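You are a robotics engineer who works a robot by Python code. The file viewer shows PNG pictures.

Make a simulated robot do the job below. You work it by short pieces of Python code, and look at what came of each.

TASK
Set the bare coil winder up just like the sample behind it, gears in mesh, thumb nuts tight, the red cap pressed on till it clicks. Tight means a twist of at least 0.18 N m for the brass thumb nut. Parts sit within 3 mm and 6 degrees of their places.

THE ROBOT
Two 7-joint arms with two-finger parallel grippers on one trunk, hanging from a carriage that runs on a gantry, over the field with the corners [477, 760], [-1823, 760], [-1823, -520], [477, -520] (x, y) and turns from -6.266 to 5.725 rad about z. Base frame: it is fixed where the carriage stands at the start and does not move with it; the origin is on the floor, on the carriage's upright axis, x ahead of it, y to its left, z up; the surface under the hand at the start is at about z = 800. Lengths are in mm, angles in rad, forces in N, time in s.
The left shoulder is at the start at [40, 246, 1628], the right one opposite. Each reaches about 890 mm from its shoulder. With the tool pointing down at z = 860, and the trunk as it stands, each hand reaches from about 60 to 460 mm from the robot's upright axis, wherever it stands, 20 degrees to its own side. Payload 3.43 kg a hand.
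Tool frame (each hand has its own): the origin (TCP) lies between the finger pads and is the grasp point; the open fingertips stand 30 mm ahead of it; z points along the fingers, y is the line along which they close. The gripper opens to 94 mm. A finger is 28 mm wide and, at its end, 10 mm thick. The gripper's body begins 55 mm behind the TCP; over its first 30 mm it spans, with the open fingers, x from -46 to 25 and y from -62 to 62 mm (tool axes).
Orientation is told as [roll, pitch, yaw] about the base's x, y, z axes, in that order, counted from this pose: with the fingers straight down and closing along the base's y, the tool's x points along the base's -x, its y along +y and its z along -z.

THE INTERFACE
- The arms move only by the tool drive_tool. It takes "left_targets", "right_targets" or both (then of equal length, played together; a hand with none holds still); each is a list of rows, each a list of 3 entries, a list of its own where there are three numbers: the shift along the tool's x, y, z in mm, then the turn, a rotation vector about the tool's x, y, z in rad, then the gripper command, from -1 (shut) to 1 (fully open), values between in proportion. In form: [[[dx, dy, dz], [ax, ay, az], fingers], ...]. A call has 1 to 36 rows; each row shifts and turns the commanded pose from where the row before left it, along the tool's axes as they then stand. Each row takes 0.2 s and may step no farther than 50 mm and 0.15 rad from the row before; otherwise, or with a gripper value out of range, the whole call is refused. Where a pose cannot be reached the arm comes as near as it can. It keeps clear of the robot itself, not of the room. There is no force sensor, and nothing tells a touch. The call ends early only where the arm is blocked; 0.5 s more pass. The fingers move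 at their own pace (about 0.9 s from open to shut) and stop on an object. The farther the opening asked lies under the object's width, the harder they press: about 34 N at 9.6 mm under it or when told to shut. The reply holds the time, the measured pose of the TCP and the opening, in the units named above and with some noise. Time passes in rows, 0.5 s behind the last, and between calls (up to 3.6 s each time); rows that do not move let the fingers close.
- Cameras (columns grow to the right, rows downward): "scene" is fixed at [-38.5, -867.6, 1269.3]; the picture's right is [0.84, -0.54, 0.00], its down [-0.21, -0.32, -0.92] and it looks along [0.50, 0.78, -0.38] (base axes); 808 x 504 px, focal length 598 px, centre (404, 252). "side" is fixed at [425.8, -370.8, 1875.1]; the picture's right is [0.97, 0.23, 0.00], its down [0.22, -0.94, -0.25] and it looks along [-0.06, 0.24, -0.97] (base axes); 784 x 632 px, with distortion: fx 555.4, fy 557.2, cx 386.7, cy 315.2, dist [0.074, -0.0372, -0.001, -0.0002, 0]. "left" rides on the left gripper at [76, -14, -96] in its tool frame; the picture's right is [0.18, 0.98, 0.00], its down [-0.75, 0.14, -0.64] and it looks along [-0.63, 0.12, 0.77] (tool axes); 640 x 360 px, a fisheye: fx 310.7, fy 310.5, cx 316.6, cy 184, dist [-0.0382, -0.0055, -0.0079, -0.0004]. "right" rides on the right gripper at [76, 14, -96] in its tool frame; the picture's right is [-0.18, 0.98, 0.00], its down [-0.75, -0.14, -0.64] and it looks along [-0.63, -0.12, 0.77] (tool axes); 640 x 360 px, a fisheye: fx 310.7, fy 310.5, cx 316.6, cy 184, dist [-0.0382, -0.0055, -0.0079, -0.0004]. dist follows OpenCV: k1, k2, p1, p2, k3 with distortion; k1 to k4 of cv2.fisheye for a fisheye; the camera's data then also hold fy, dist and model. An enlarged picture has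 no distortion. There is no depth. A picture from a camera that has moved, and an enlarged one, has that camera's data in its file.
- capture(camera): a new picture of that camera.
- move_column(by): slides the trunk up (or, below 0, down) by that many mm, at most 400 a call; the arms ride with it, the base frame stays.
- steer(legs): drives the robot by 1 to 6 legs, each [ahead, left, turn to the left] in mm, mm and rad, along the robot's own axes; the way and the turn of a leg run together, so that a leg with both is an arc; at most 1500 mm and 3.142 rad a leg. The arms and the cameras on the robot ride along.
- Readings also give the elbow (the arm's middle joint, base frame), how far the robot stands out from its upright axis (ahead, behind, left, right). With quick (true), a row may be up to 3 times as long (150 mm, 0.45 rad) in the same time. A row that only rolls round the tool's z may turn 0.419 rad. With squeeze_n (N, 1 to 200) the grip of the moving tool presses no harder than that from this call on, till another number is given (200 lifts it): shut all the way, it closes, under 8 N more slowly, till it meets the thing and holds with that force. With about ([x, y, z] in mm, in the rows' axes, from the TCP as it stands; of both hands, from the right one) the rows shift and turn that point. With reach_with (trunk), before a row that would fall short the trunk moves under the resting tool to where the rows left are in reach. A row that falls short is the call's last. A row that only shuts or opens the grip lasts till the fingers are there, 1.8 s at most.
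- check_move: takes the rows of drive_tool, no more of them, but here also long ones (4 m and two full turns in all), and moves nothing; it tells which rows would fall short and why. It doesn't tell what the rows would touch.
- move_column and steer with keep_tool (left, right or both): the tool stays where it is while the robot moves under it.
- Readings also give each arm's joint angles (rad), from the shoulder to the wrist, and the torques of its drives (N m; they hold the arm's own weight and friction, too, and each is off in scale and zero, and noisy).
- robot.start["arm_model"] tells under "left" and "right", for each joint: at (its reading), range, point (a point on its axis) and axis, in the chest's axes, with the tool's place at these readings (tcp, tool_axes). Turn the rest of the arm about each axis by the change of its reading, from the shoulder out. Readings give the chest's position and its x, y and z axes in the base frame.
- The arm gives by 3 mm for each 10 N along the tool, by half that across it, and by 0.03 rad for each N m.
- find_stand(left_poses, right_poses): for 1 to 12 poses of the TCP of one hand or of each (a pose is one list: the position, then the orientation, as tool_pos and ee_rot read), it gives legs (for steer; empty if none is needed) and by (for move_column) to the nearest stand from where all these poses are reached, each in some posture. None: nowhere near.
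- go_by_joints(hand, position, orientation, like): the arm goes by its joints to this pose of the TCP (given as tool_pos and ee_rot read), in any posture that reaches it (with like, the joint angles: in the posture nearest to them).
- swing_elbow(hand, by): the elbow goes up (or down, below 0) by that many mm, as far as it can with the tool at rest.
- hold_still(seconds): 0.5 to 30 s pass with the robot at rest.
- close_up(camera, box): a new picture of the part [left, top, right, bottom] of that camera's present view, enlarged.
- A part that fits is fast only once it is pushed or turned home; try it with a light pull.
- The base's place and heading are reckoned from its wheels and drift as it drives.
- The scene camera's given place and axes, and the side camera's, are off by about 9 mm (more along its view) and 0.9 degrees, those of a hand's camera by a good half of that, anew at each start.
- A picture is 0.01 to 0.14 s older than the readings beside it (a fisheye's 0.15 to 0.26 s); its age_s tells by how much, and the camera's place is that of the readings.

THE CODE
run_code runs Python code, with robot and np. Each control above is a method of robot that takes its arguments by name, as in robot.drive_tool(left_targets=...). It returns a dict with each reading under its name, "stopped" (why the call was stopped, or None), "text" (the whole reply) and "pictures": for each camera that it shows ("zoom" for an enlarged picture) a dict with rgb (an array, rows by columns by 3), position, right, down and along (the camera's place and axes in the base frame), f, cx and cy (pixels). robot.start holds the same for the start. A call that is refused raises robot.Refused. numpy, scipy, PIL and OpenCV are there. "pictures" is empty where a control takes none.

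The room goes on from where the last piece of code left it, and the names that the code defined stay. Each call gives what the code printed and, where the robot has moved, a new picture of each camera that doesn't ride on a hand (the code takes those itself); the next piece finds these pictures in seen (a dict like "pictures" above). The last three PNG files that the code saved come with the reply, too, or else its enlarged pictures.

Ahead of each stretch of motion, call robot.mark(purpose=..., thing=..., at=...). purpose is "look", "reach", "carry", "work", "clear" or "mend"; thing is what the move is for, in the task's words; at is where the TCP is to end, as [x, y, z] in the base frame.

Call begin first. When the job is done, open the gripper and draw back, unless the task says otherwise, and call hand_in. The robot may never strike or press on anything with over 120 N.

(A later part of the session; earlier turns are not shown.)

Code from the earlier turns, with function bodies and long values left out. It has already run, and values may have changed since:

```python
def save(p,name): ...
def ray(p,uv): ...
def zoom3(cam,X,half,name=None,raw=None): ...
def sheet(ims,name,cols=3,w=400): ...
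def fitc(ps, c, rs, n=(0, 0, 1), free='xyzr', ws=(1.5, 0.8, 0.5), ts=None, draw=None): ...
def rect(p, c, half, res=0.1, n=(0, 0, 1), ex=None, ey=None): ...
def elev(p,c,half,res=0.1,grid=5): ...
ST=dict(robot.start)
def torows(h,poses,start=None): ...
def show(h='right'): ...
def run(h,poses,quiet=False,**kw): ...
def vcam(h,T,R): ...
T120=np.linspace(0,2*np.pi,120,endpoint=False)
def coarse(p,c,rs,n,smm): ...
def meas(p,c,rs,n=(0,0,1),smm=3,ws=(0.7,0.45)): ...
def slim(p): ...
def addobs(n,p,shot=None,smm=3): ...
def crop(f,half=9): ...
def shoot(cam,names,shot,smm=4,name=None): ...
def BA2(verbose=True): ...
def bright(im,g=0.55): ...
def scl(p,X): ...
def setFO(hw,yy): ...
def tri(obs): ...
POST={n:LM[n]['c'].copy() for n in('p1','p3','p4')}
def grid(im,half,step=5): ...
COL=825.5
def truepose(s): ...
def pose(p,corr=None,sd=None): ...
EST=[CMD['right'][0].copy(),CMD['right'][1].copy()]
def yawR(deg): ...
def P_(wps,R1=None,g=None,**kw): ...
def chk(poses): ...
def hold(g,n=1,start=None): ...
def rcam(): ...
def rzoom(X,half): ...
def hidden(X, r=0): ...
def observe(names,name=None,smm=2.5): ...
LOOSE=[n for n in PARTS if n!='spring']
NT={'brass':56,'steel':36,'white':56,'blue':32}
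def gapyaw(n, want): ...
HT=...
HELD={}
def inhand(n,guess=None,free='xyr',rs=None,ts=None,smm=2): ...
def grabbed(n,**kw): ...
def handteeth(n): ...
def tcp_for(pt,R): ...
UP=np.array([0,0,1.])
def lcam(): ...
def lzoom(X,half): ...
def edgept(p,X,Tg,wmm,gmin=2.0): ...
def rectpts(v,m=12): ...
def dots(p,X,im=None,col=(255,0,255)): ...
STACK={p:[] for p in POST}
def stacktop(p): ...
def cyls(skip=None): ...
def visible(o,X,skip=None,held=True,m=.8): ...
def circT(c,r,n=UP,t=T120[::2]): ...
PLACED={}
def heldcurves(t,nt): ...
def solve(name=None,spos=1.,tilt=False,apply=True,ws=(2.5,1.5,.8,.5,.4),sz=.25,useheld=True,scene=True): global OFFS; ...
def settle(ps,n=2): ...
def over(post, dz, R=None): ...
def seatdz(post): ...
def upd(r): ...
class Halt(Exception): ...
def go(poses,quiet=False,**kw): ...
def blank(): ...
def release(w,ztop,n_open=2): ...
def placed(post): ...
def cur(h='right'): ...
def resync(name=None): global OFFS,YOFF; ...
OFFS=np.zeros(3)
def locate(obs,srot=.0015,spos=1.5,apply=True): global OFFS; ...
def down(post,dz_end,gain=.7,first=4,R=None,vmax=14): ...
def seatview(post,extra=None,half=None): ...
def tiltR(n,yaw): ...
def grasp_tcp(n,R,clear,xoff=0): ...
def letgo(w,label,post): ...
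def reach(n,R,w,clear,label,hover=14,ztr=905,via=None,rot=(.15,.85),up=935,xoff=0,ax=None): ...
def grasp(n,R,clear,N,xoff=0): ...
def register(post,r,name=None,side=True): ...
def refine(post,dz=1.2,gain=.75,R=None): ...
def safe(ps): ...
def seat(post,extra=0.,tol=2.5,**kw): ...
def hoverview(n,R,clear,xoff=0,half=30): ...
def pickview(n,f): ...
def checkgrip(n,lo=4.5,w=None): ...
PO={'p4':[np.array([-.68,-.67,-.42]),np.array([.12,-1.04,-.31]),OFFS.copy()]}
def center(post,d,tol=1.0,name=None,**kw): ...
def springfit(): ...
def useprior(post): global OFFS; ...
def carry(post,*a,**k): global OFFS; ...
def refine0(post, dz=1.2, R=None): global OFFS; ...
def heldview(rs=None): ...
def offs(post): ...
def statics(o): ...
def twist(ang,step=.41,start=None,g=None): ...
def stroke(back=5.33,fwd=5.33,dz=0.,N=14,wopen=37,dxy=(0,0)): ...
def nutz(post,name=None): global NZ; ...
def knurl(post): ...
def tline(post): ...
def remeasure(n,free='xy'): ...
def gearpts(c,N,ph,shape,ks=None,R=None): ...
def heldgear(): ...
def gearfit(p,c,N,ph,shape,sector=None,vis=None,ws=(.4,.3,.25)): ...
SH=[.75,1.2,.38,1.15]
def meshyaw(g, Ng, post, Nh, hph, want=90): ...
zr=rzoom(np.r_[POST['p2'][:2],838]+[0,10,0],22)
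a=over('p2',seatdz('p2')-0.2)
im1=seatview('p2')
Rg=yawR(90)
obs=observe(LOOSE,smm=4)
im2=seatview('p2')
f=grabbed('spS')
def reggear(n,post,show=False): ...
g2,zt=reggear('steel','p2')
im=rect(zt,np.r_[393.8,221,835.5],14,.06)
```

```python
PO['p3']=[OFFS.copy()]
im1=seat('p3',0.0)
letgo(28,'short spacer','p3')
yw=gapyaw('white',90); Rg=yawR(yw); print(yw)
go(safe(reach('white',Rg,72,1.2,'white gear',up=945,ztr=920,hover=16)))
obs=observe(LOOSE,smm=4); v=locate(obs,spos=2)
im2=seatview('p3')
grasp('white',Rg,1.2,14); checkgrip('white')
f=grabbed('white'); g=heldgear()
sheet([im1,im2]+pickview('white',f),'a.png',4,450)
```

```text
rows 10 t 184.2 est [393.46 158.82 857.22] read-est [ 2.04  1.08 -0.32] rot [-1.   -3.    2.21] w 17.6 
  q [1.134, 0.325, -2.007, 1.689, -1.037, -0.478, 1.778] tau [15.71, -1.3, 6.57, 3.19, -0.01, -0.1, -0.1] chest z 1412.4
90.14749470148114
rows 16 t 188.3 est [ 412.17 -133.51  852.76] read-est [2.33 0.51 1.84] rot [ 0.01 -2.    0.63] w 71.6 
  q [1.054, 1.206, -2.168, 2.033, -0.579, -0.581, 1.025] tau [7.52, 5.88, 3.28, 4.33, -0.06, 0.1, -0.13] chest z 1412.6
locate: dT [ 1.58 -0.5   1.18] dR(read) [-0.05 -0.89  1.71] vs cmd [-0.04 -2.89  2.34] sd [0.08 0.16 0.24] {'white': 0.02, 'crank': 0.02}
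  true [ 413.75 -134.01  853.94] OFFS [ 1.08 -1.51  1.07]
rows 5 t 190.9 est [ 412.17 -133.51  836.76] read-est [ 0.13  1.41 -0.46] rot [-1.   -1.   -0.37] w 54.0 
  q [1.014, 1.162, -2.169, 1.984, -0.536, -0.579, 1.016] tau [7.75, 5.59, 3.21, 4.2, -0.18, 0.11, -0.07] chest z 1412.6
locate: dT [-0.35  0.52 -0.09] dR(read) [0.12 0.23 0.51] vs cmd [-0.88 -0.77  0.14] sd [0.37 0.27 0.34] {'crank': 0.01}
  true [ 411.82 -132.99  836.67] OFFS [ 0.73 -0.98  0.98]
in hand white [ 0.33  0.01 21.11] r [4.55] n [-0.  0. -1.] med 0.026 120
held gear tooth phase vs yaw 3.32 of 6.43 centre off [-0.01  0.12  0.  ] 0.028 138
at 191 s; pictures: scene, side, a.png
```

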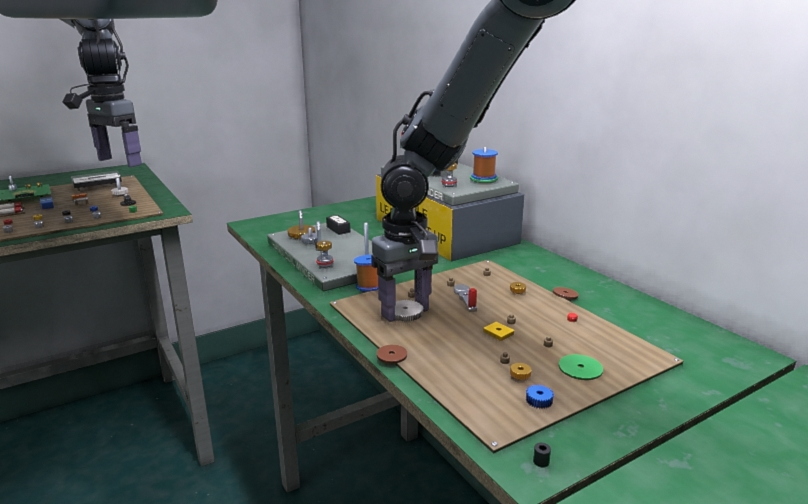

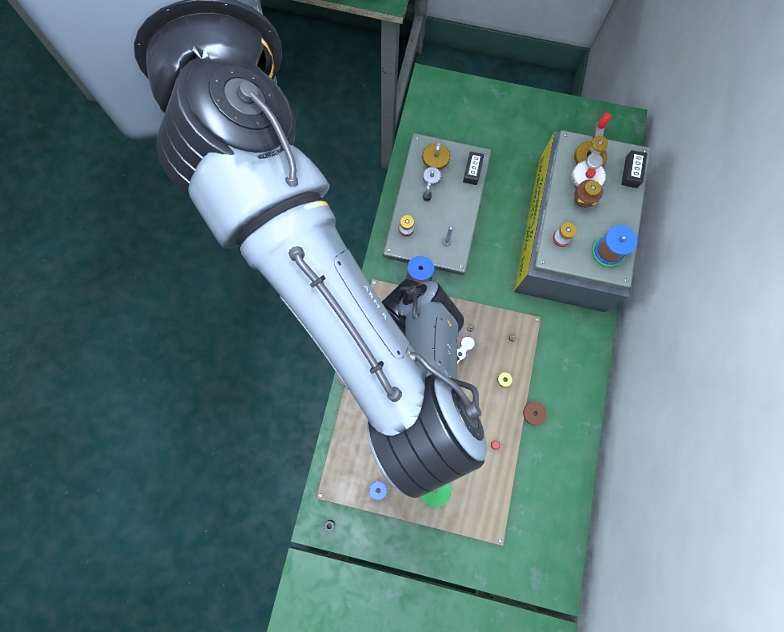

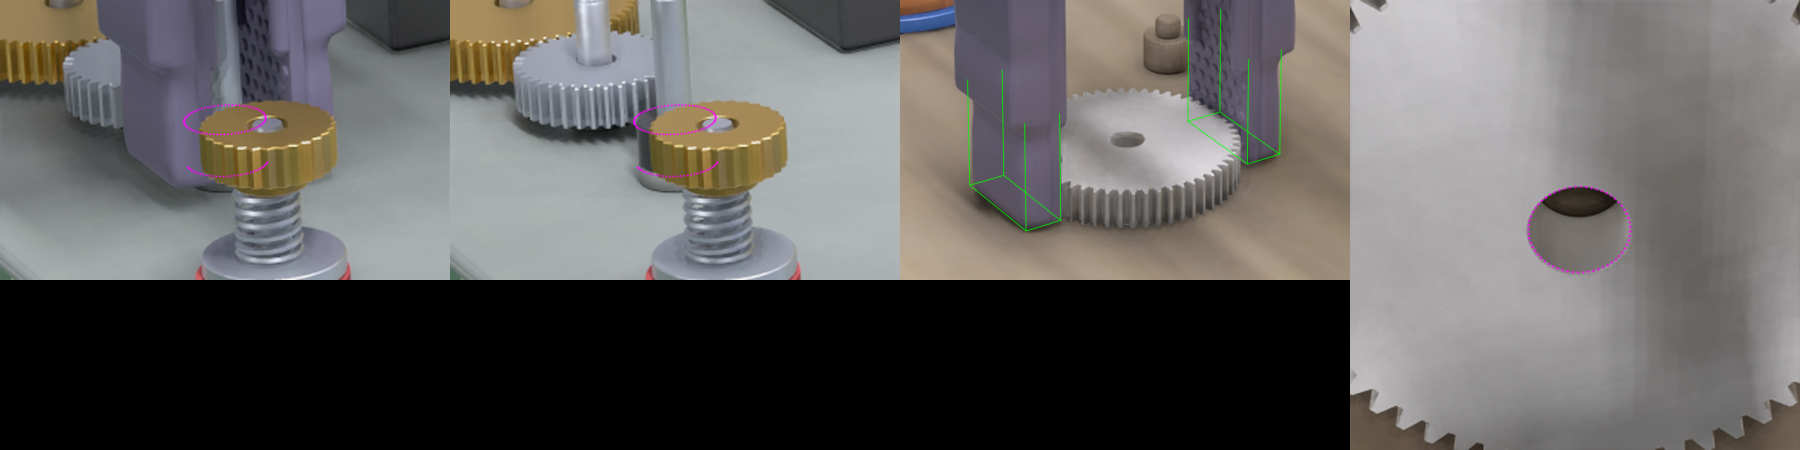

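```python
go(safe(carry('p2',yawR(90),'white gear to the idler post',ztr=945,lift=930,gap=7)))
d=solve(spos=2,sz=.5)
go(refine0('p2',1.2)); d=solve('b.png',spos=1.3,sz=.2)
d=center('p2',d)
im1=seat('p2',0.0)
sheet([im1],'a.png',1,600)
```

```text
rows 17 t 194.6 est [393.83 203.23 889.61] read-est [2.27 2.77 1.79] rot [-1.  -1.   2.2] w 54.0 
  q [1.197, 0.223, -1.96, 1.656, -1.129, -0.403, 1.868] tau [16.56, -1.66, 7.13, 2.73, -0.03, 0.01, -0.12] chest z 1411.5
   right r [4.53] med 0.009 120;   scene r [4.45] med 0.029 120;
solve dT [0.55 1.28 2.31] sd [0.06 0.13 0.16] rot vs cmd mrad [-1.48 -0.57  0.78] {'label': (17, 17, 0.06), 'shaftp1': (11, 11, 0.05), 'topp1': (16, 16, 0.03), 'onp1': (60, 60, 0.05), 'shaftp3': (24, 24, 0.05), 'topp3': (30, 30, 0.19)} [0.03 0.02 0.04 0.02]
  in hand [ 0.45  0.07 20.88] bottom - tip of p2 [0.5  1.12 9.54]
rows 5 t 195.7 est [393.87 203.4  883.58] read-est [1.33 1.7  0.22] rot [-1.  -1.   2.2] w 54.0 
  q [1.183, 0.218, -1.967, 1.637, -1.114, -0.41, 1.852] tau [16.41, -1.57, 7.01, 2.96, -0.09, 0.0, -0.09] chest z 1411.5
   right r [4.52] med 0.011 120;   scene r [4.46] med 0.026 120;
solve dT [-0.48  0.96  0.62] sd [0.05 0.11 0.16] rot vs cmd mrad [-1.62 -0.84  1.05] {'label': (17, 17, 0.19), 'shaftp1': (16, 16, 0.1), 'onp1': (68, 69, 0.05), 'shaftp3': (24, 24, 0.07), 'topp3': (30, 30, 0.07)} [ 0.01 -0.01  0.01 -0.02]
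  in hand [ 0.45  0.05 20.94] bottom - tip of p2 [-0.45  0.96  1.76]
rows 5 t 196.8 est [393.75 203.59 883.64] read-est [ 1.35  0.81 -0.44] rot [-1.  -1.   2.2] w 54.0 
  q [1.182, 0.222, -1.969, 1.637, -1.11, -0.41, 1.848] tau [16.48, -2.06, 6.93, 2.89, -0.11, 0.11, -0.08] chest z 1411.5
   right r [4.53] med 0.01 120;   scene r [4.43] med 0.03 120;
solve dT [ 0.24 -1.14 -0.32] sd [0.06 0.12 0.15] rot vs cmd mrad [-1.41 -0.27  1.04] {'label': (17, 17, 0.09), 'shaftp1': (15, 15, 0.08), 'onp1': (69, 69, 0.09), 'shaftp3': (24, 24, 0.07), 'topp3': (30, 30, 0.15)} [-0.08 -0.03 -0.09 -0.02]
  in hand [ 0.49 -0.04 20.96] bottom - tip of p2 [ 0.22 -0.98  0.87]
rows 5 t 197.9 est [393.82 203.24 883.32] read-est [ 1.58  1.66 -0.82] rot [-1.  -1.   2.2] w 54.0 
  q [1.182, 0.218, -1.967, 1.634, -1.112, -0.408, 1.848] tau [16.56, -1.58, 7.13, 3.28, -0.09, 0.03, -0.06] chest z 1411.5
   right r [4.53] med 0.011 120;   scene r [4.46] med 0.037 120;
solve dT [0.45 1.32 0.07] sd [0.05 0.1  0.15] rot vs cmd mrad [-1.6  -0.97  1.33] {'label': (17, 17, 0.25), 'shaftp1': (17, 17, 0.08), 'onp1': (70, 70, 0.06), 'shaftp3': (24, 24, 0.06), 'topp3': (30, 30, 0.07)} [ 0.03 -0.    0.03 -0.03]
  in hand [ 0.38  0.05 21.05] bottom - tip of p2 [0.42 1.23 0.85]
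rows 5 t 199.0 est [393.93 203.57 883.39] read-est [ 0.07 -0.57 -0.29] rot [-1.  -1.   2.2] w 54.0 
  q [1.18, 0.222, -1.967, 1.641, -1.112, -0.414, 1.852] tau [16.63, -1.47, 7.21, 2.99, -0.11, 0.09, -0.09] chest z 1411.5
   right r [4.53] med 0.011 120;   scene r [4.45] med 0.039 120;
solve dT [-0.48 -0.11 -0.49] sd [0.05 0.11 0.17] rot vs cmd mrad [-1.21 -0.54  1.09] {'label': (17, 17, 0.16), 'shaftp1': (17, 17, 0.12), 'onp1': (69, 69, 0.06), 'shaftp3': (24, 24, 0.08), 'topp3': (30, 30, 0.07)} [ 0.03 -0.01  0.02 -0.04]
  in hand [ 0.3   0.04 21.18] bottom - tip of p2 [-0.4   0.23  0.22]
rows 5 t 200.1 est [393.72 203.31 866.68] read-est [ 1.78 -0.91  0.32] rot [-0.99 -2.    5.2 ] w 54.0 
  q [1.154, 0.213, -1.981, 1.592, -1.077, -0.419, 1.812] tau [17.05, -1.53, 7.1, 3.56, -0.05, -0.02, -0.06] chest z 1411.5
at 200 s; pictures: scene, side, b.png, a.png
```

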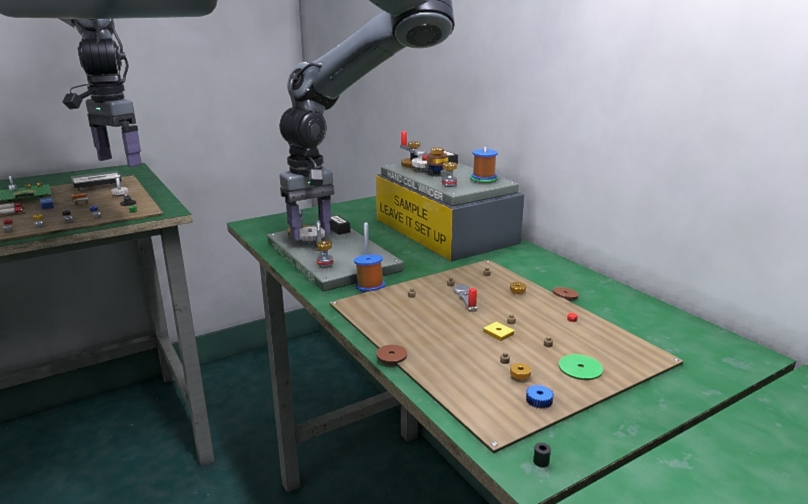

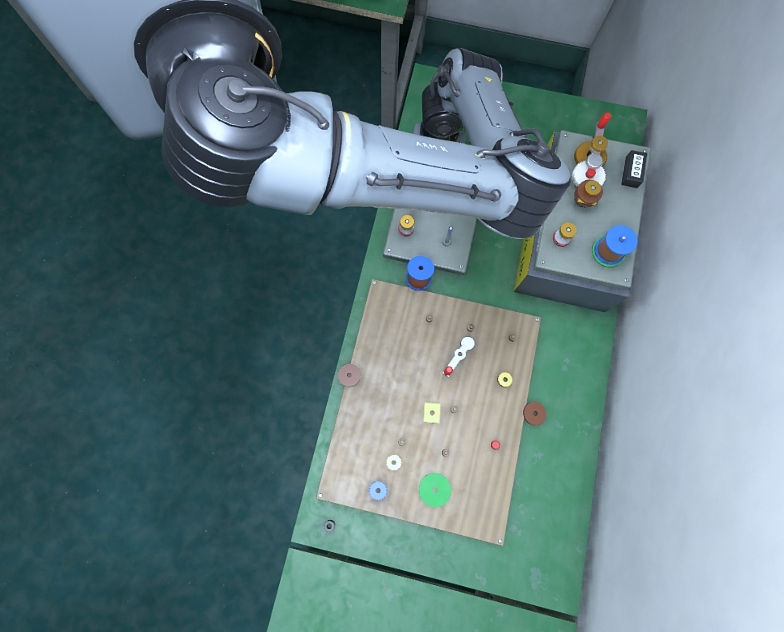

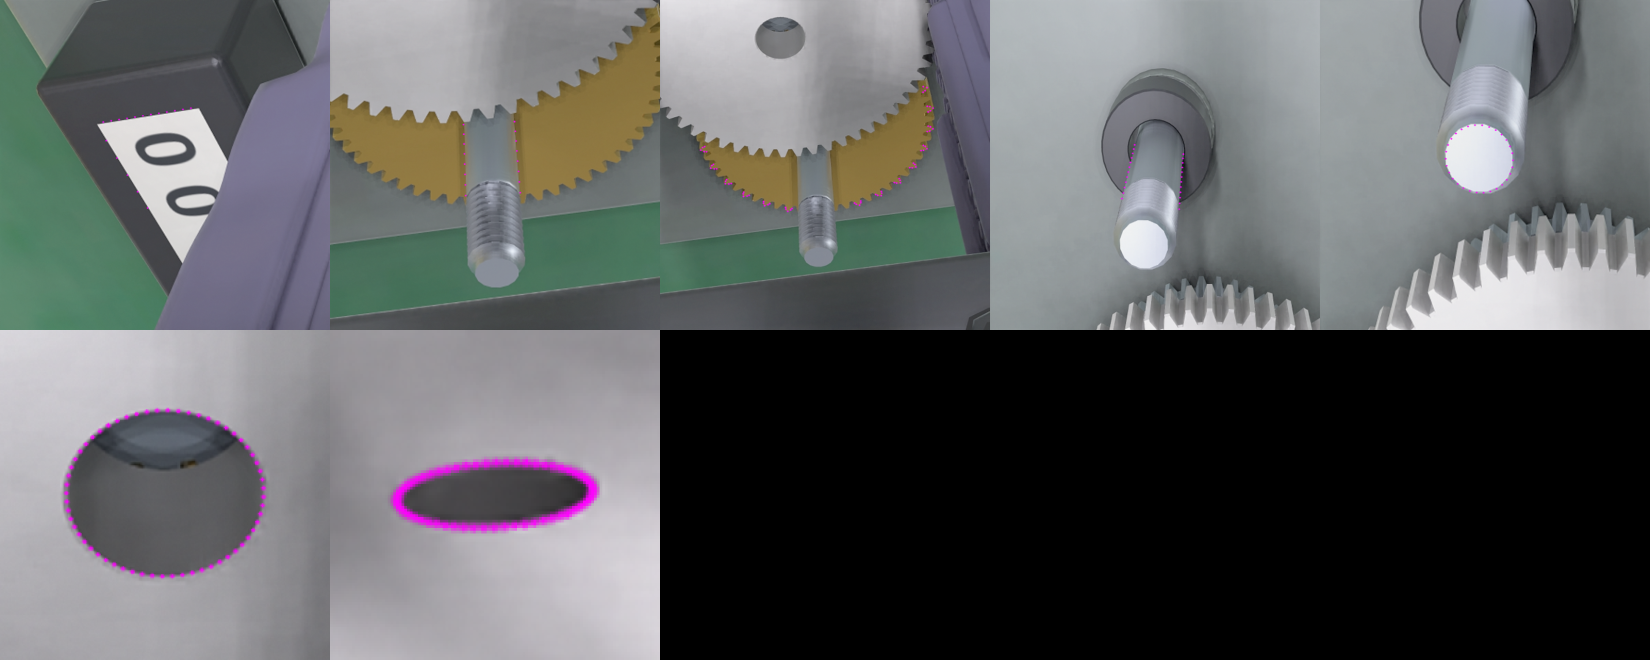

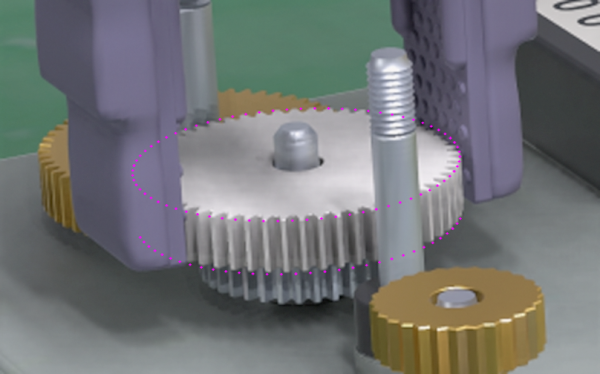

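```python
def center(post,d,tol=1.25,name=None,**kw):
    for i in range(2):
        if np.linalg.norm(d[:2])<=tol: break
        go(refine(post,dz=max(min(d[2],1.2),.6),gain=.55)); d=solve(name,spos=1.2,sz=.2,**kw)
    if np.linalg.norm(d[:2])>tol+.2: raise Halt()
    PO.setdefault(post,[]).append(OFFS.copy()); return d
_down=down
def down(post,dz_end,gain=.45,**k): return _down(post,dz_end,gain=gain,**k)
letgo(68,'white gear','p2')
yb=gapyaw('blue',85); Rg=yawR(yb); print(yb)
go(safe(reach('blue',Rg,47,1.5,'blue gear',up=945,ztr=915,hover=18)))
obs=observe(LOOSE,smm=4); v=locate(obs,spos=2)
im2=seatview('p2'); gw,zt=reggear('white','p2')
grasp('blue',Rg,1.5,14); checkgrip('blue')
f=grabbed('blue'); g=heldgear()
sheet([im2,gw['im'],g['im']],'a.png',3,500)
ym=meshyaw(gw,56,'p3',32,HELD['ph']); print(ym)
```

```text
87.24588689198296
rows 24 t 205.8 est [ 431.82 -421.73  855.16] read-est [ 0.88 -0.37  0.24] rot [ 1.   -0.05  5.27] w 48.0 
  q [1.028, 1.655, -2.328, 1.639, -0.271, -0.023, 0.445] tau [-0.01, 9.61, 1.89, -0.47, -0.15, -0.06, -0.1] chest z 1413.1
locate: dT [ 0.41 -1.54  1.28] dR(read) [ 0.08 -1.76 -0.04] vs cmd [ 1.08 -1.81  5.23] sd [0.11 0.16 0.25] {'blue': 0.06, 'nutB': 0.07, 'green': 0.04}
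  true [ 432.23 -423.26  856.44] OFFS [ 0.79 -1.54  1.58]
white [-0.05 -0.56  0.  ] -2.87 0.035 190
rows 5 t 208.3 est [ 431.82 -421.73  837.16] read-est [-0.02  0.63 -0.76] rot [ 1.   -0.05  3.27] w 30.4 
  q [0.988, 1.576, -2.367, 1.588, -0.192, -0.016, 0.499] tau [0.64, 10.06, 1.03, -0.87, -0.14, 0.06, -0.1] chest z 1413.1
locate: dT [-0.76  0.48 -0.07] dR(read) [0.09 0.24 0.6 ] vs cmd [1.09 0.2  3.87] sd [0.37 0.35 0.37] {'green': 0.01}
  true [ 431.06 -421.24  837.09] OFFS [ 0.03 -1.06  1.51]
in hand blue [ 0.53  0.03 18.42] r [4.52] n [-0.  0. -1.] med 0.018 120
held gear tooth phase vs yaw 5.26 of 11.25 centre off [0.01 0.09 0.  ] 0.054 80
84.44149942875451
at 208 s; pictures: scene, side, a.png
```

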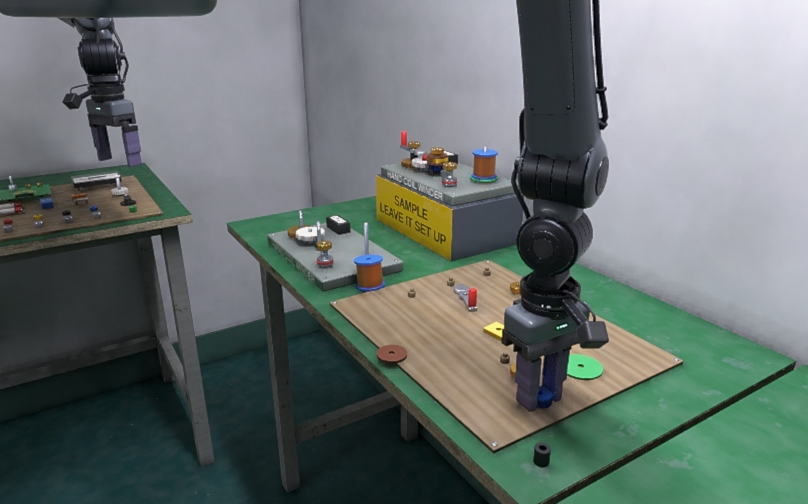

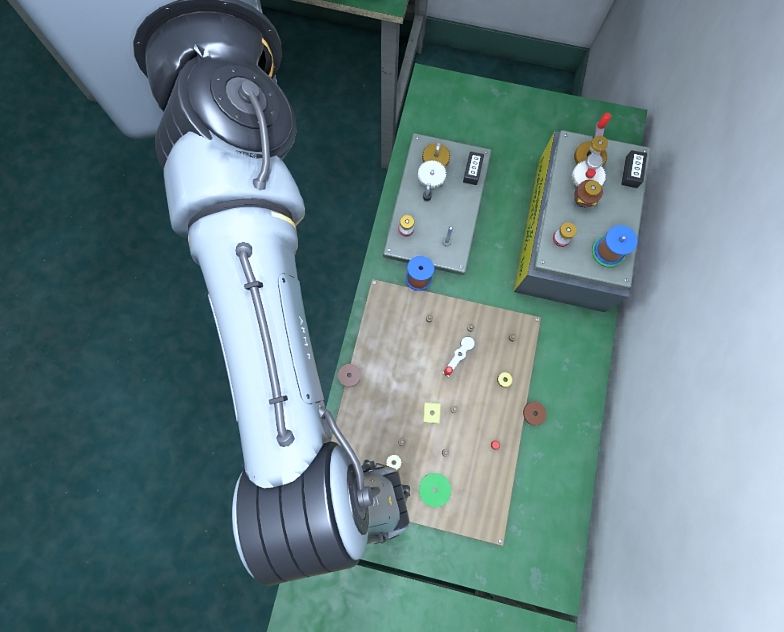

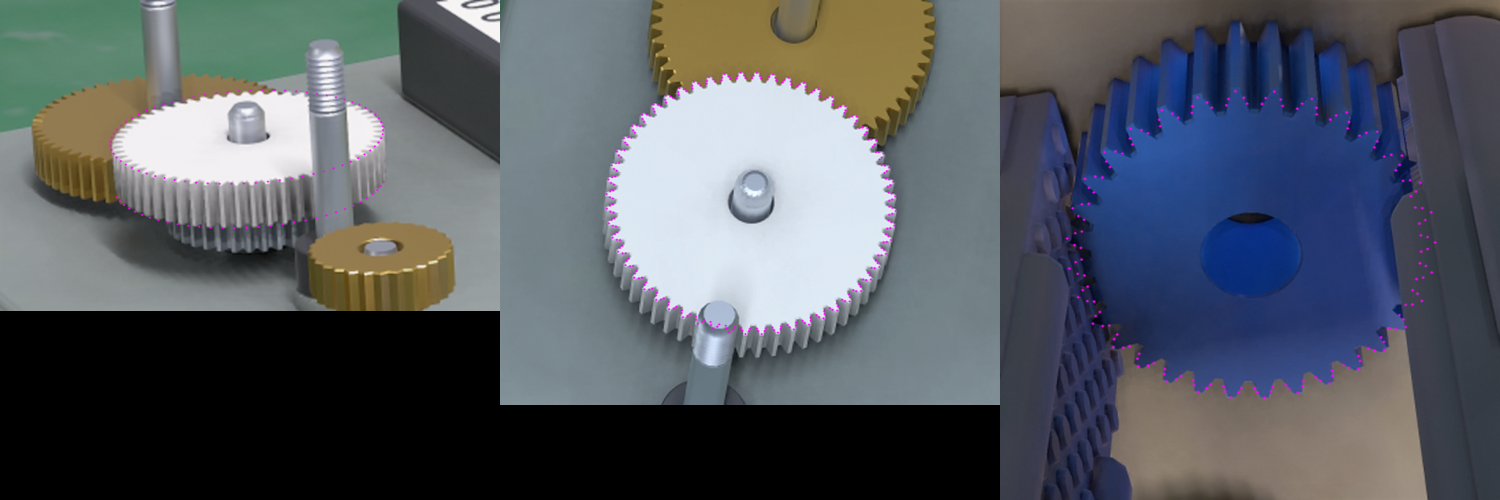

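```python
go(safe(carry('p3',yawR(ym),'blue gear to the spindle post',ztr=950,lift=925,gap=7)))
d=solve(spos=2,sz=.5)
go(refine0('p3',1.2)); d=solve('b.png',spos=1.3,sz=.2); g=heldgear()
d=center('p3',d)
ps=down('p3',-6,vmax=7); a=over('p3',845.5-POST['p3'][2]-3.5)+[0,-.4,0]
ps+=P_([a],yawR(meshyaw(gw,56,'p3',32,HELD['ph'])),start=ps[-1][:2],vmax=10)
go(settle(ps))
d=solve(spos=1.5,sz=.6,apply=False,scene=False); print('aim',845.5-POST['p3'][2]-3.5)
zr=rzoom(np.r_[POST['p3'][:2],850]+[0,10,0],22)
sheet([zr['rgb'],seatview('p3')],'a.png',2,500)
```

```text
rows 22 t 212.8 est [393.94 159.47 917.98] read-est [ 2.06 -0.57  0.32] rot [-0.19 -1.99 -0.78] w 30.4 
  q [1.21, 0.37, -1.923, 1.848, -1.189, -0.454, 2.004] tau [16.37, -0.22, 6.92, 3.66, -0.14, -0.01, -0.04] chest z 1413.5
code30:31: RuntimeWarning: invalid value encountered in arcsin
  d=(c-o)[:2]; Ld=np.linalg.norm(d); a0=np.arctan2(d[1],d[0]); al=np.pi/2+np.arcsin(4/Ld); X=[];Tg=[]
   right r [4.53] med 0.026 120;   scene r [4.47] med 0.033 120;
solve dT [1.4  0.6  1.26] sd [0.09 0.09 0.11] rot vs cmd mrad [ 1.09 -1.32 -1.79] {'shaftp1': (12, 24, 0.05), 'onp1': (42, 45, 0.05), 'shaftp3': (12, 12, 0.1), 'onp2': (25, 30, 0.04), 'shaftp5': (23, 23, 0.08), 'footp5': (10, 10, 0.05)} [-0.05 -0.02 -0.06 -0.02]
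  in hand [ 0.46 -0.03 18.62] bottom - tip of p3 [1.51 0.69 8.06]
rows 5 t 213.9 est [393.83 159.38 912.38] read-est [ 1.27  0.82 -0.78] rot [-0.2  -1.99 -1.78] w 30.4 
  q [1.199, 0.368, -1.929, 1.833, -1.175, -0.463, 1.99] tau [16.15, -0.3, 7.18, 3.8, -0.19, 0.06, -0.1] chest z 1413.5
   right r [4.53] med 0.016 120;   scene r [4.45] med 0.024 120;
solve dT [ 1.31 -0.16  0.04] sd [0.09 0.09 0.11] rot vs cmd mrad [-0.83 -1.79 -3.62] {'shaftp1': (11, 22, 0.08), 'onp1': (38, 38, 0.05), 'onp2': (33, 38, 0.04), 'shaftp5': (24, 24, 0.16), 'footp5': (14, 14, 0.05)} [0.04 0.04 0.06 0.08]
  in hand [ 0.52  0.07 18.41] bottom - tip of p3 [ 1.21 -0.26  1.45]
held gear tooth phase vs yaw 5.22 of 11.25 centre off [0.04 0.04 0.  ] 0.068 80
rows 13 t 216.6 est [393.93 159.08 873.41] read-est [-0.13  0.92  0.99] rot [ 0.8  -2.09 -1.56] w 30.4 
  q [1.143, 0.342, -1.977, 1.731, -1.079, -0.483, 1.906] tau [15.75, -1.19, 6.57, 3.99, -0.19, 0.1, -0.04] chest z 1415.4
   right r [4.59] med 0.047 111;
solve dT [-0.25 -0.07  0.53] sd [0.06 0.07 0.1 ] rot vs cmd mrad [ 1.11 -1.77 -2.64] {'shaftp3': (8, 8, 0.09), 'topp3': (29, 30, 0.02), 'onp2': (21, 22, 0.06), 'shaftp5': (24, 24, 0.16), 'footp5': (14, 14, 0.05)} [ 0.01 -0.  ]
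  in hand [ 0.53 -0.02 18.37] bottom - tip of p3 [ -0.15  -0.44 -36.99]
aim -37.55924111064542
at 217 s; pictures: scene, side, b.png, a.png
```

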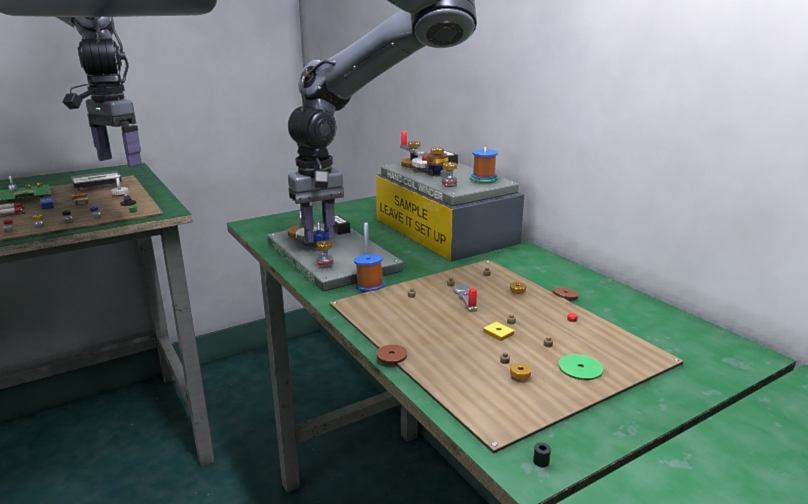

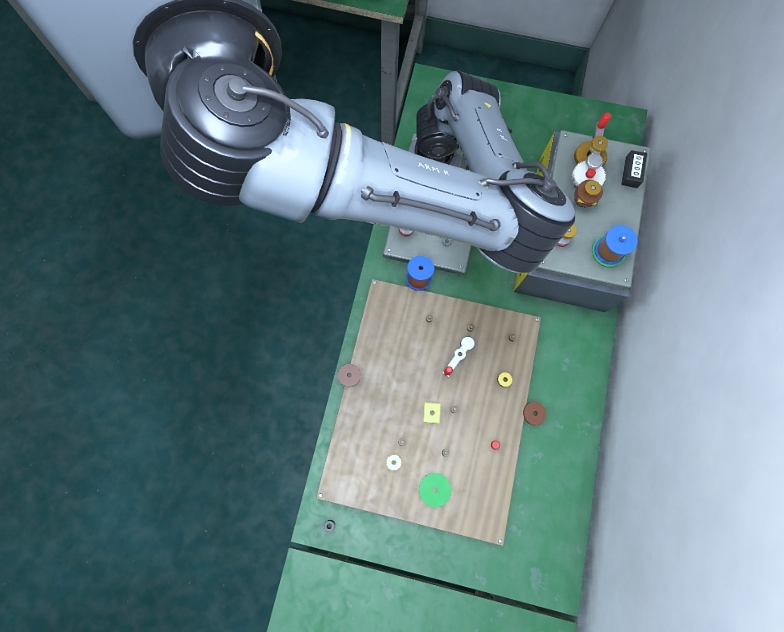

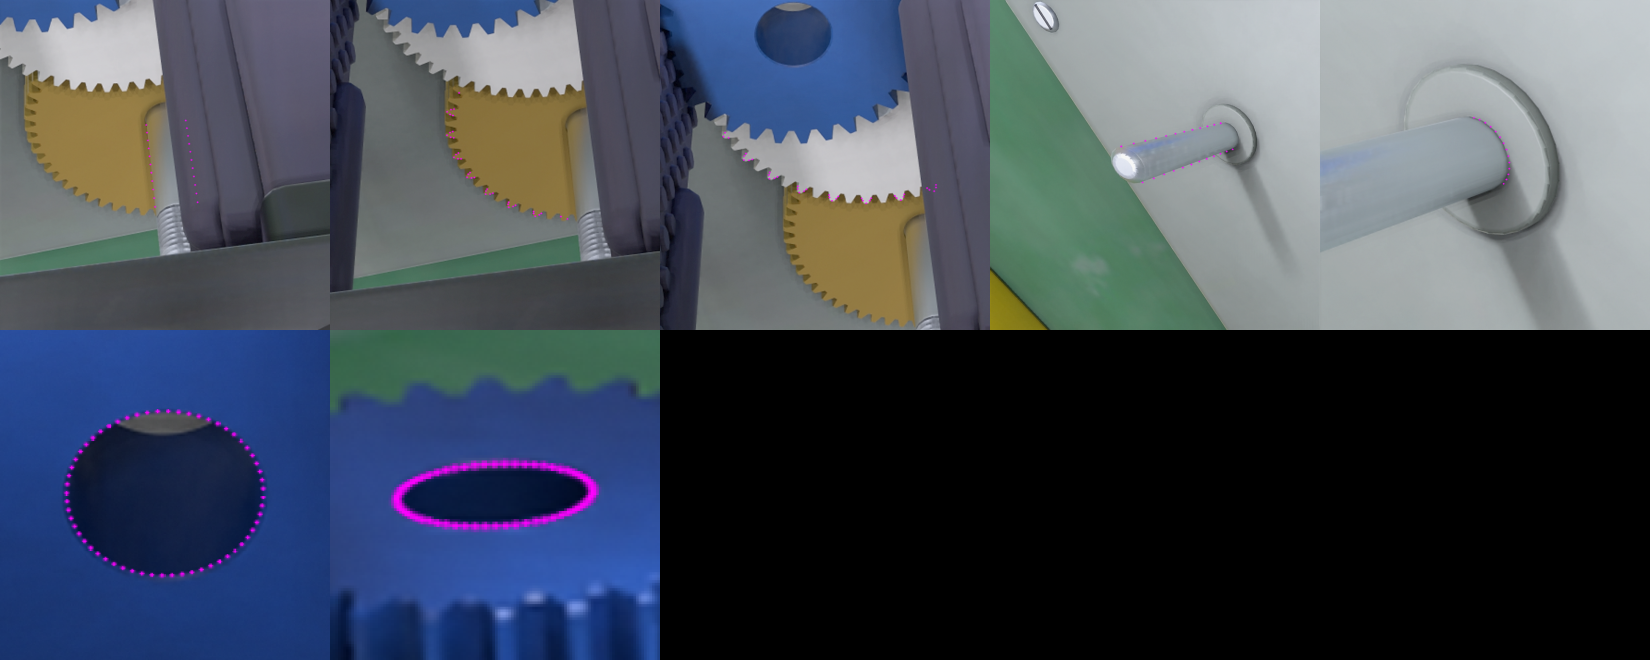

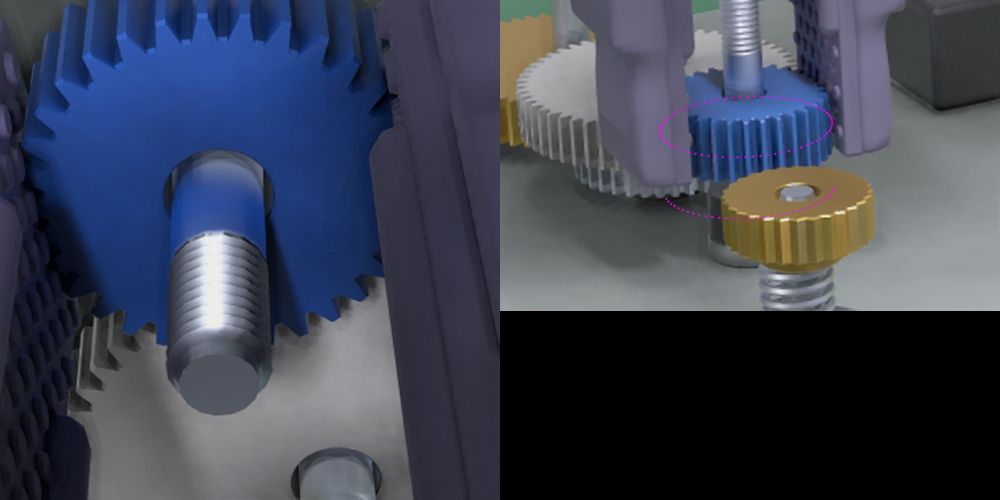

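```python
a=over('p3',seatdz('p3')-0.3); a[:2]=EST[0][:2]; go(P_([a],nmin=2)); im1=seatview('p3')
letgo(42,'blue gear','p3')
Rg=yawR(70)
go(safe(reach('cap',Rg,30,3.0,'red cap',up=950,ztr=915,hover=14)))
obs=observe(LOOSE,smm=4); v=locate(obs,spos=2)
im2=seatview('p3'); gbl,zt=reggear('blue','p3'); gw,zt=reggear('white','p2')
grasp('cap',Rg,3.0,34); checkgrip('cap')
f=grabbed('cap')
c0=np.r_[POST['p2'][:2],855.3]+[280,.4,110.2]; zq=[zoom3('scene',c0,20),zoom3('side',c0,30)]
g=fitc(zq,c0,[6.87],UP,'xyz',ws=(1,.6,.4)); print('sample cap',g['c']-c0,g['med'])
sheet([im2,rect(zt,np.r_[393.8,175,847],14,.06)]+pickview('cap',f)+g['ims'],'a.png',3,450)
```

```text
rows 2 t 217.3 est [393.69 159.02 866.61] read-est [0.61 0.68 0.89] rot [ 0.8  -2.09 -1.56] w 30.4 
  q [1.133, 0.339, -1.983, 1.712, -1.065, -0.485, 1.89] tau [15.67, -1.14, 6.51, 3.89, -0.05, 0.0, -0.13] chest z 1415.5
rows 21 t 222.4 est [ 624.75 -293.69  852.64] read-est [-0.15 -0.71  1.06] rot [-0.    0.   -2.73] w 30.0 
  q [1.162, 1.26, -2.105, 1.347, -0.642, 0.056, 0.958] tau [10.68, 7.12, 4.85, -1.05, -0.17, -0.06, -0.05] chest z 1412.7
locate: dT [ 0.52 -1.21  1.98] dR(read) [-0.04 -0.08  0.33] vs cmd [-0.04 -0.08 -2.4 ] sd [0.1  0.11 0.17] {'cap': 0.0, 'yellow': 0.0}
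  true [ 625.27 -294.9   854.62] OFFS [ 1.68 -2.23  2.23]
blue [-0.36 -0.42  0.  ] -0.51 0.061 91
white [-0.05 -0.56  0.  ] -2.87 0.036 190
rows 5 t 224.1 est [ 624.75 -293.69  838.64] read-est [-2.05  0.79 -0.84] rot [ 0.   -0.   -2.73] w 14.8 
  q [1.119, 1.222, -2.103, 1.306, -0.604, 0.068, 0.972] tau [10.61, 7.1, 4.34, -1.44, -0.12, 0.03, -0.07] chest z 1412.7
locate: dT [-0.68  0.05  0.34] dR(read) [0.12 0.63 0.06] vs cmd [ 0.12  0.63 -2.67] sd [0.3  0.32 0.42] {'yellow': 0.01}
  true [ 624.07 -293.64  838.98] OFFS [ 1.   -2.18  2.57]
in hand cap [-0.29 -1.69 23.64] r [6.98] n [-0. -0. -1.] med 0.066 120
sample cap [-0.29 -0.14  0.04] 0.13205463813175203
at 224 s; pictures: scene, side, a.png
```

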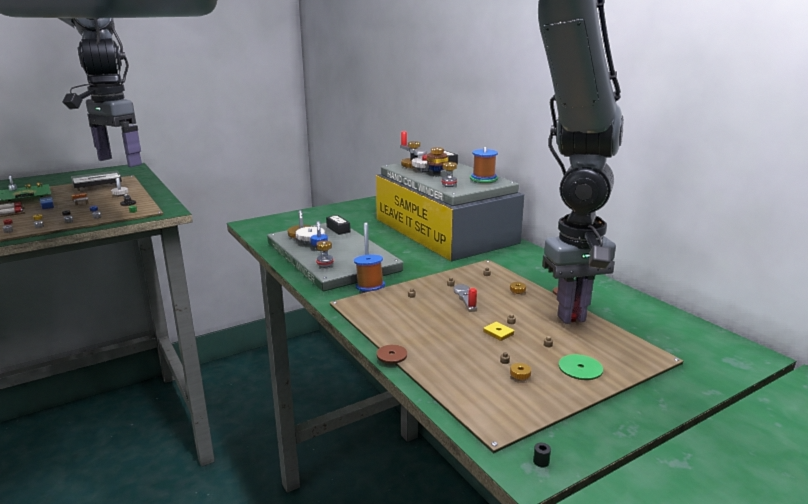

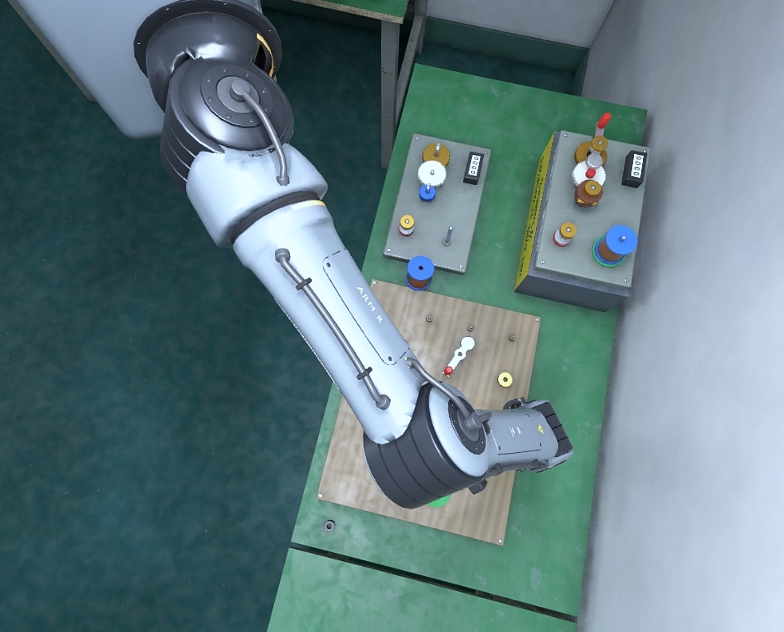

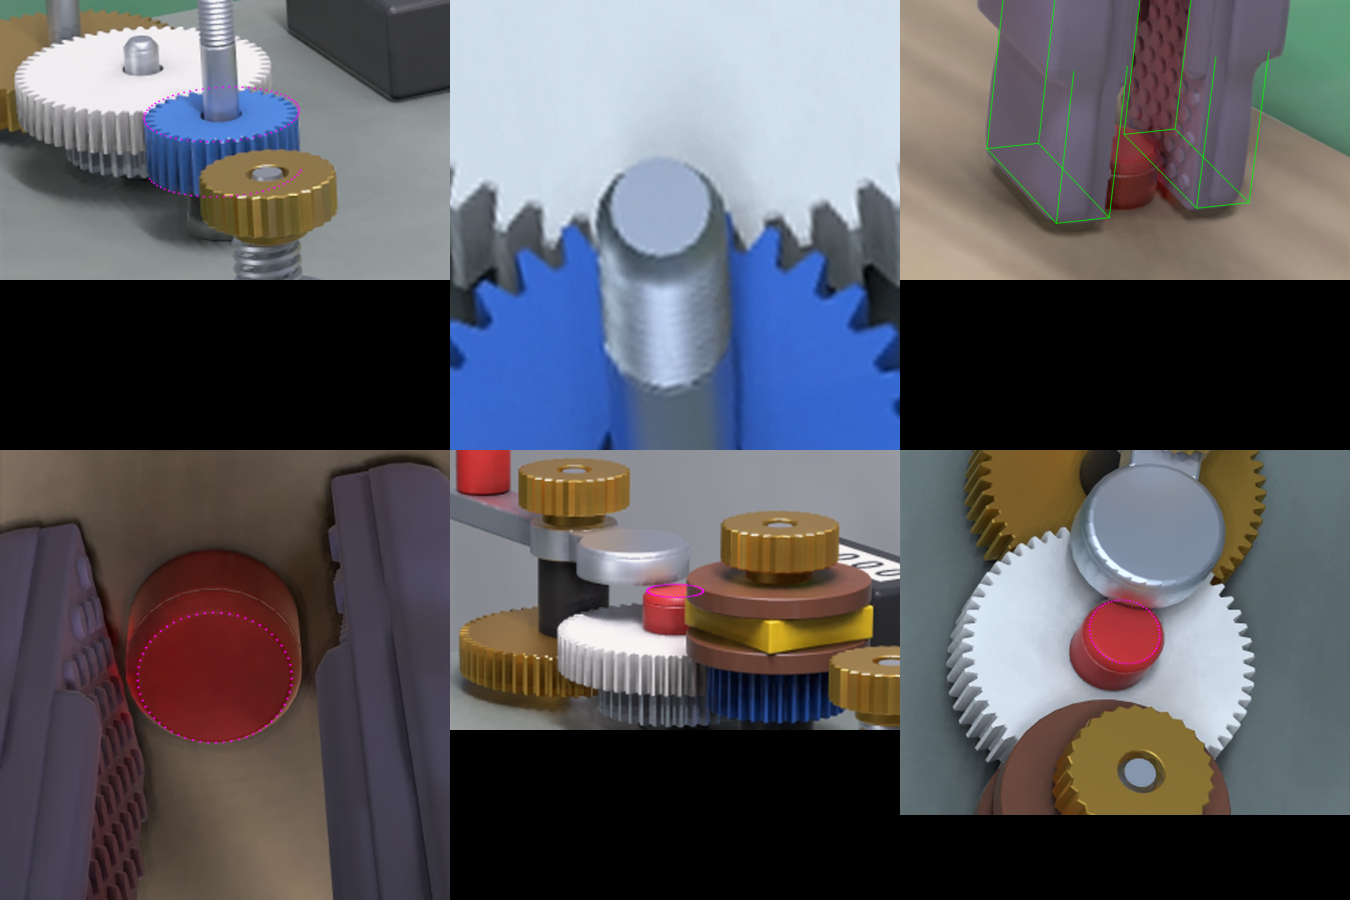

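```python
HELD['t'][1]=0.05
import warnings; warnings.filterwarnings('ignore')
go(safe(carry('p2',yawR(90),'red cap to the idler post',ztr=950,lift=915,gap=7)))
d=solve(spos=2,sz=.4,scene=False)
go(refine0('p2',1.2)); d=solve('b.png',spos=1.3,sz=.2,scene=False)
sheet(heldview(),'a.png',2,560)
```

```text
rows 22 t 228.6 est [393.87 202.61 891.84] read-est [2.13 0.59 0.26] rot [-3.   -0.99 -6.79] w 15.0 
  q [1.176, 0.234, -1.934, 1.655, -1.147, -0.419, 1.861] tau [17.19, -1.16, 7.32, 3.35, -0.2, 0.1, -0.04] chest z 1412.7
   right r [6.94] med 0.049 74;
solve dT [ 0.25  0.37 -0.52] sd [0.05 0.08 0.17] rot vs cmd mrad [-3.21 -0.46 -5.94] {'label': (48, 48, 0.09), 'shaftp1': (12, 12, 0.14), 'topp1': (5, 11, 0.21), 'onp1': (10, 10, 0.05), 'shaftp3': (24, 24, 0.09), 'topp3': (30, 30, 0.02), 'onp3': (75, 75, 0.09), 'onp2': (79, 79, 0.05)} [ 0.02 -0.01]
  in hand [-0.41 -0.1  23.6 ] bottom - tip of p2 [0.42 0.38 6.52]
rows 5 t 229.7 est [393.7 202.6 886. ] read-est [1.9 0.3 1.6] rot [-3.   -0.99 -6.79] w 15.0 
  q [1.169, 0.234, -1.939, 1.646, -1.138, -0.422, 1.85] tau [16.61, -1.08, 7.2, 3.35, -0.09, 0.04, -0.05] chest z 1412.7
   right r [6.92] med 0.028 73;
solve dT [0.91 0.33 1.68] sd [0.05 0.08 0.18] rot vs cmd mrad [-2.67 -0.9  -6.35] {'label': (48, 48, 0.09), 'shaftp1': (12, 12, 0.31), 'onp1': (10, 10, 0.14), 'shaftp3': (24, 24, 0.1), 'topp3': (30, 30, 0.02), 'onp3': (73, 73, 0.1), 'onp2': (76, 76, 0.07)} [-0.  0.]
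  in hand [-0.41 -0.08 23.6 ] bottom - tip of p2 [0.9  0.35 2.88]
at 230 s; pictures: scene, side, b.png, a.png
```

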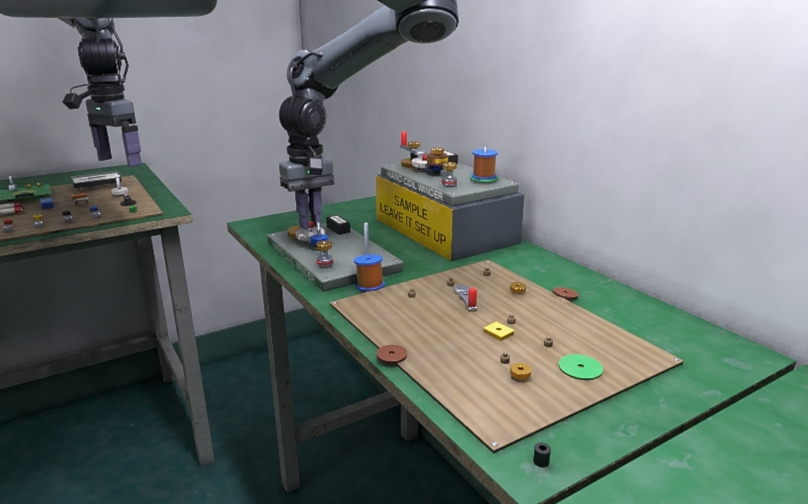

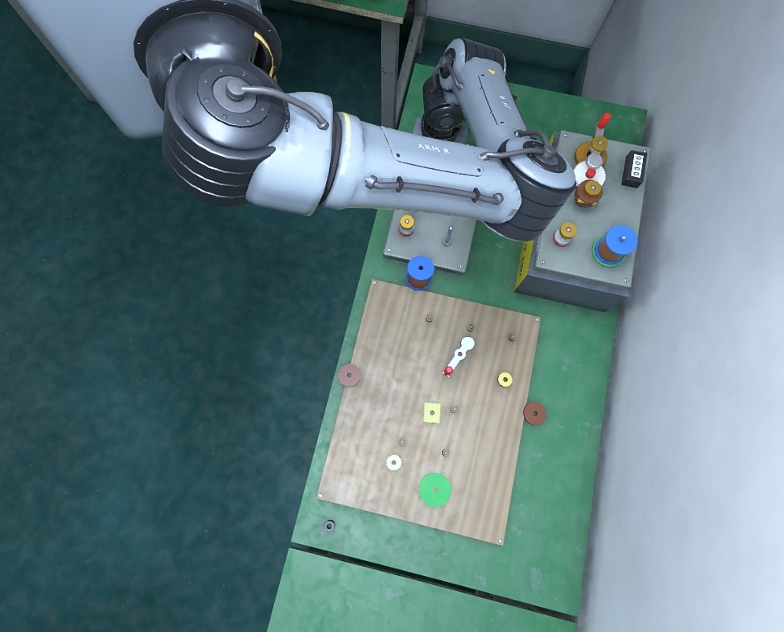

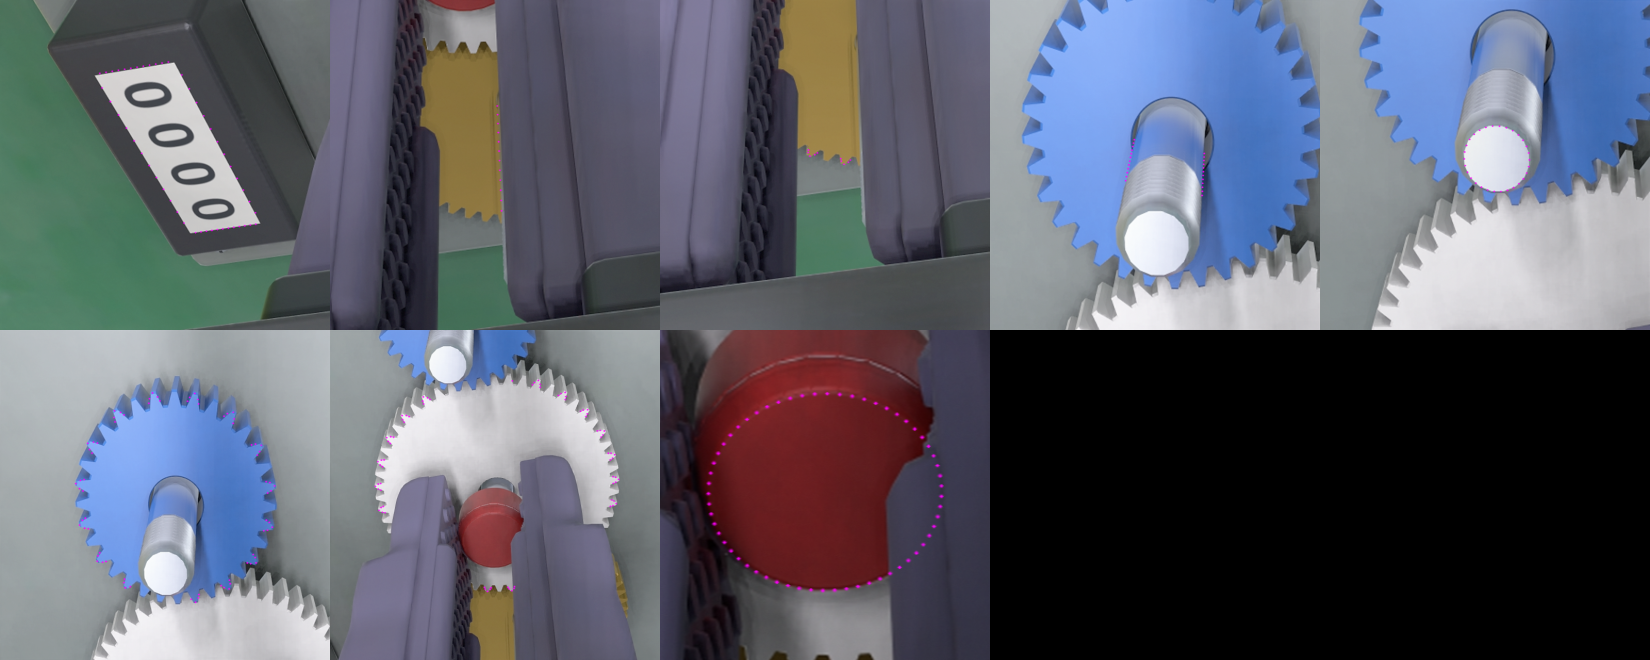

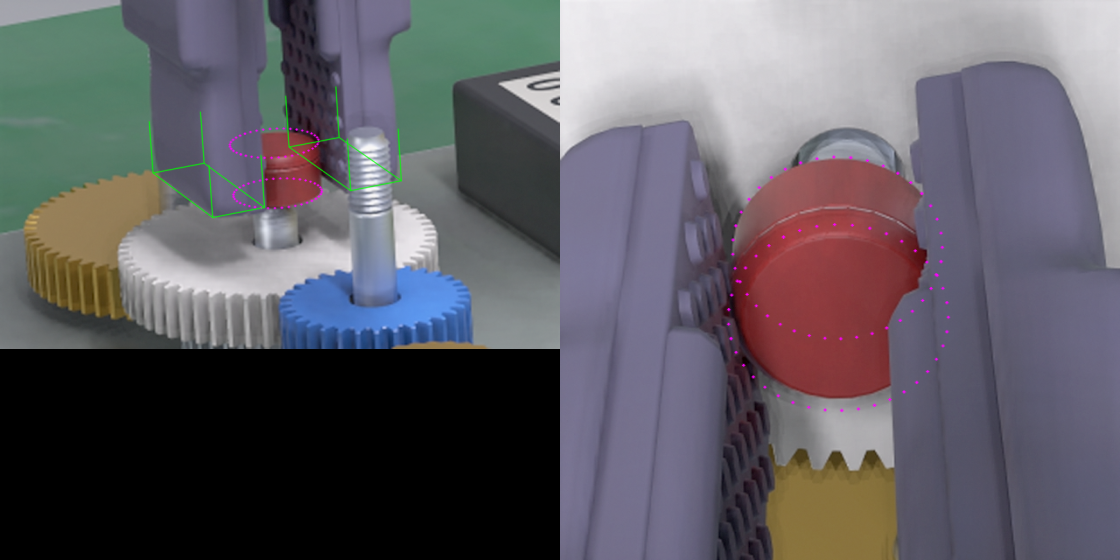

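```python
def capstate():
    T,R=EST; t0=HELD['t'].copy()
    d=solve(spos=3,useheld=False,apply=False)
    T,R=EST; zs=zoom3('scene',np.r_[POST['p2'][:2],852],20); xy=POST['p2'][:2]
    zr=rzoom(np.r_[xy,855],16); g=meas(zr,np.r_[xy,856.5],[6.92],smm=3); o,dr=ray(zr,g['uv']); k=(xy-o[:2])@dr[:2]/(dr[:2]@dr[:2]); X=o+k*dr
    print('cap top z',X.round(2),'TCP',T,'tau',ST['right_joint torques'])
    return [elev(zs,np.r_[xy,850],14,.06,2),g['ims'][0]]
PO['p2'].append(OFFS.copy())
robot.mark(purpose='work',thing='press the red cap onto the idler post',at=over('p2',-6).tolist())
go(settle(down('p2',-7,gain=.65,vmax=3)))
sheet(capstate(),'a.png',2,470)
```

```text
rows 7 t 231.2 est [394.02 202.7  877.8 ] read-est [ 0.78 -0.7   1.3 ] rot [-3.    0.01 -6.8 ] w 15.0 
  q [1.154, 0.227, -1.944, 1.621, -1.122, -0.428, 1.834] tau [15.25, -1.61, 6.01, 2.51, -0.03, -0.02, -0.04] chest z 1412.8

solve dT [-0.43  0.18  1.39] sd [0.04 0.08 0.17] rot vs cmd mrad [-2.71  0.06 -6.59] {'label': (48, 48, 0.08), 'shaftp1': (12, 12, 0.05), 'onp1': (10, 10, 0.15), 'shaftp3': (24, 24, 0.09), 'topp3': (30, 30, 0.03), 'onp3': (72, 72, 0.09), 'onp2': (71, 71, 0.07)} []
cap top z [393.54 202.95 855.96] TCP [393.58 202.88 879.2 ] tau [15.25, -1.61, 6.01, 2.51, -0.03, -0.02, -0.04]
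at 231 s; pictures: scene, side, a.png
```

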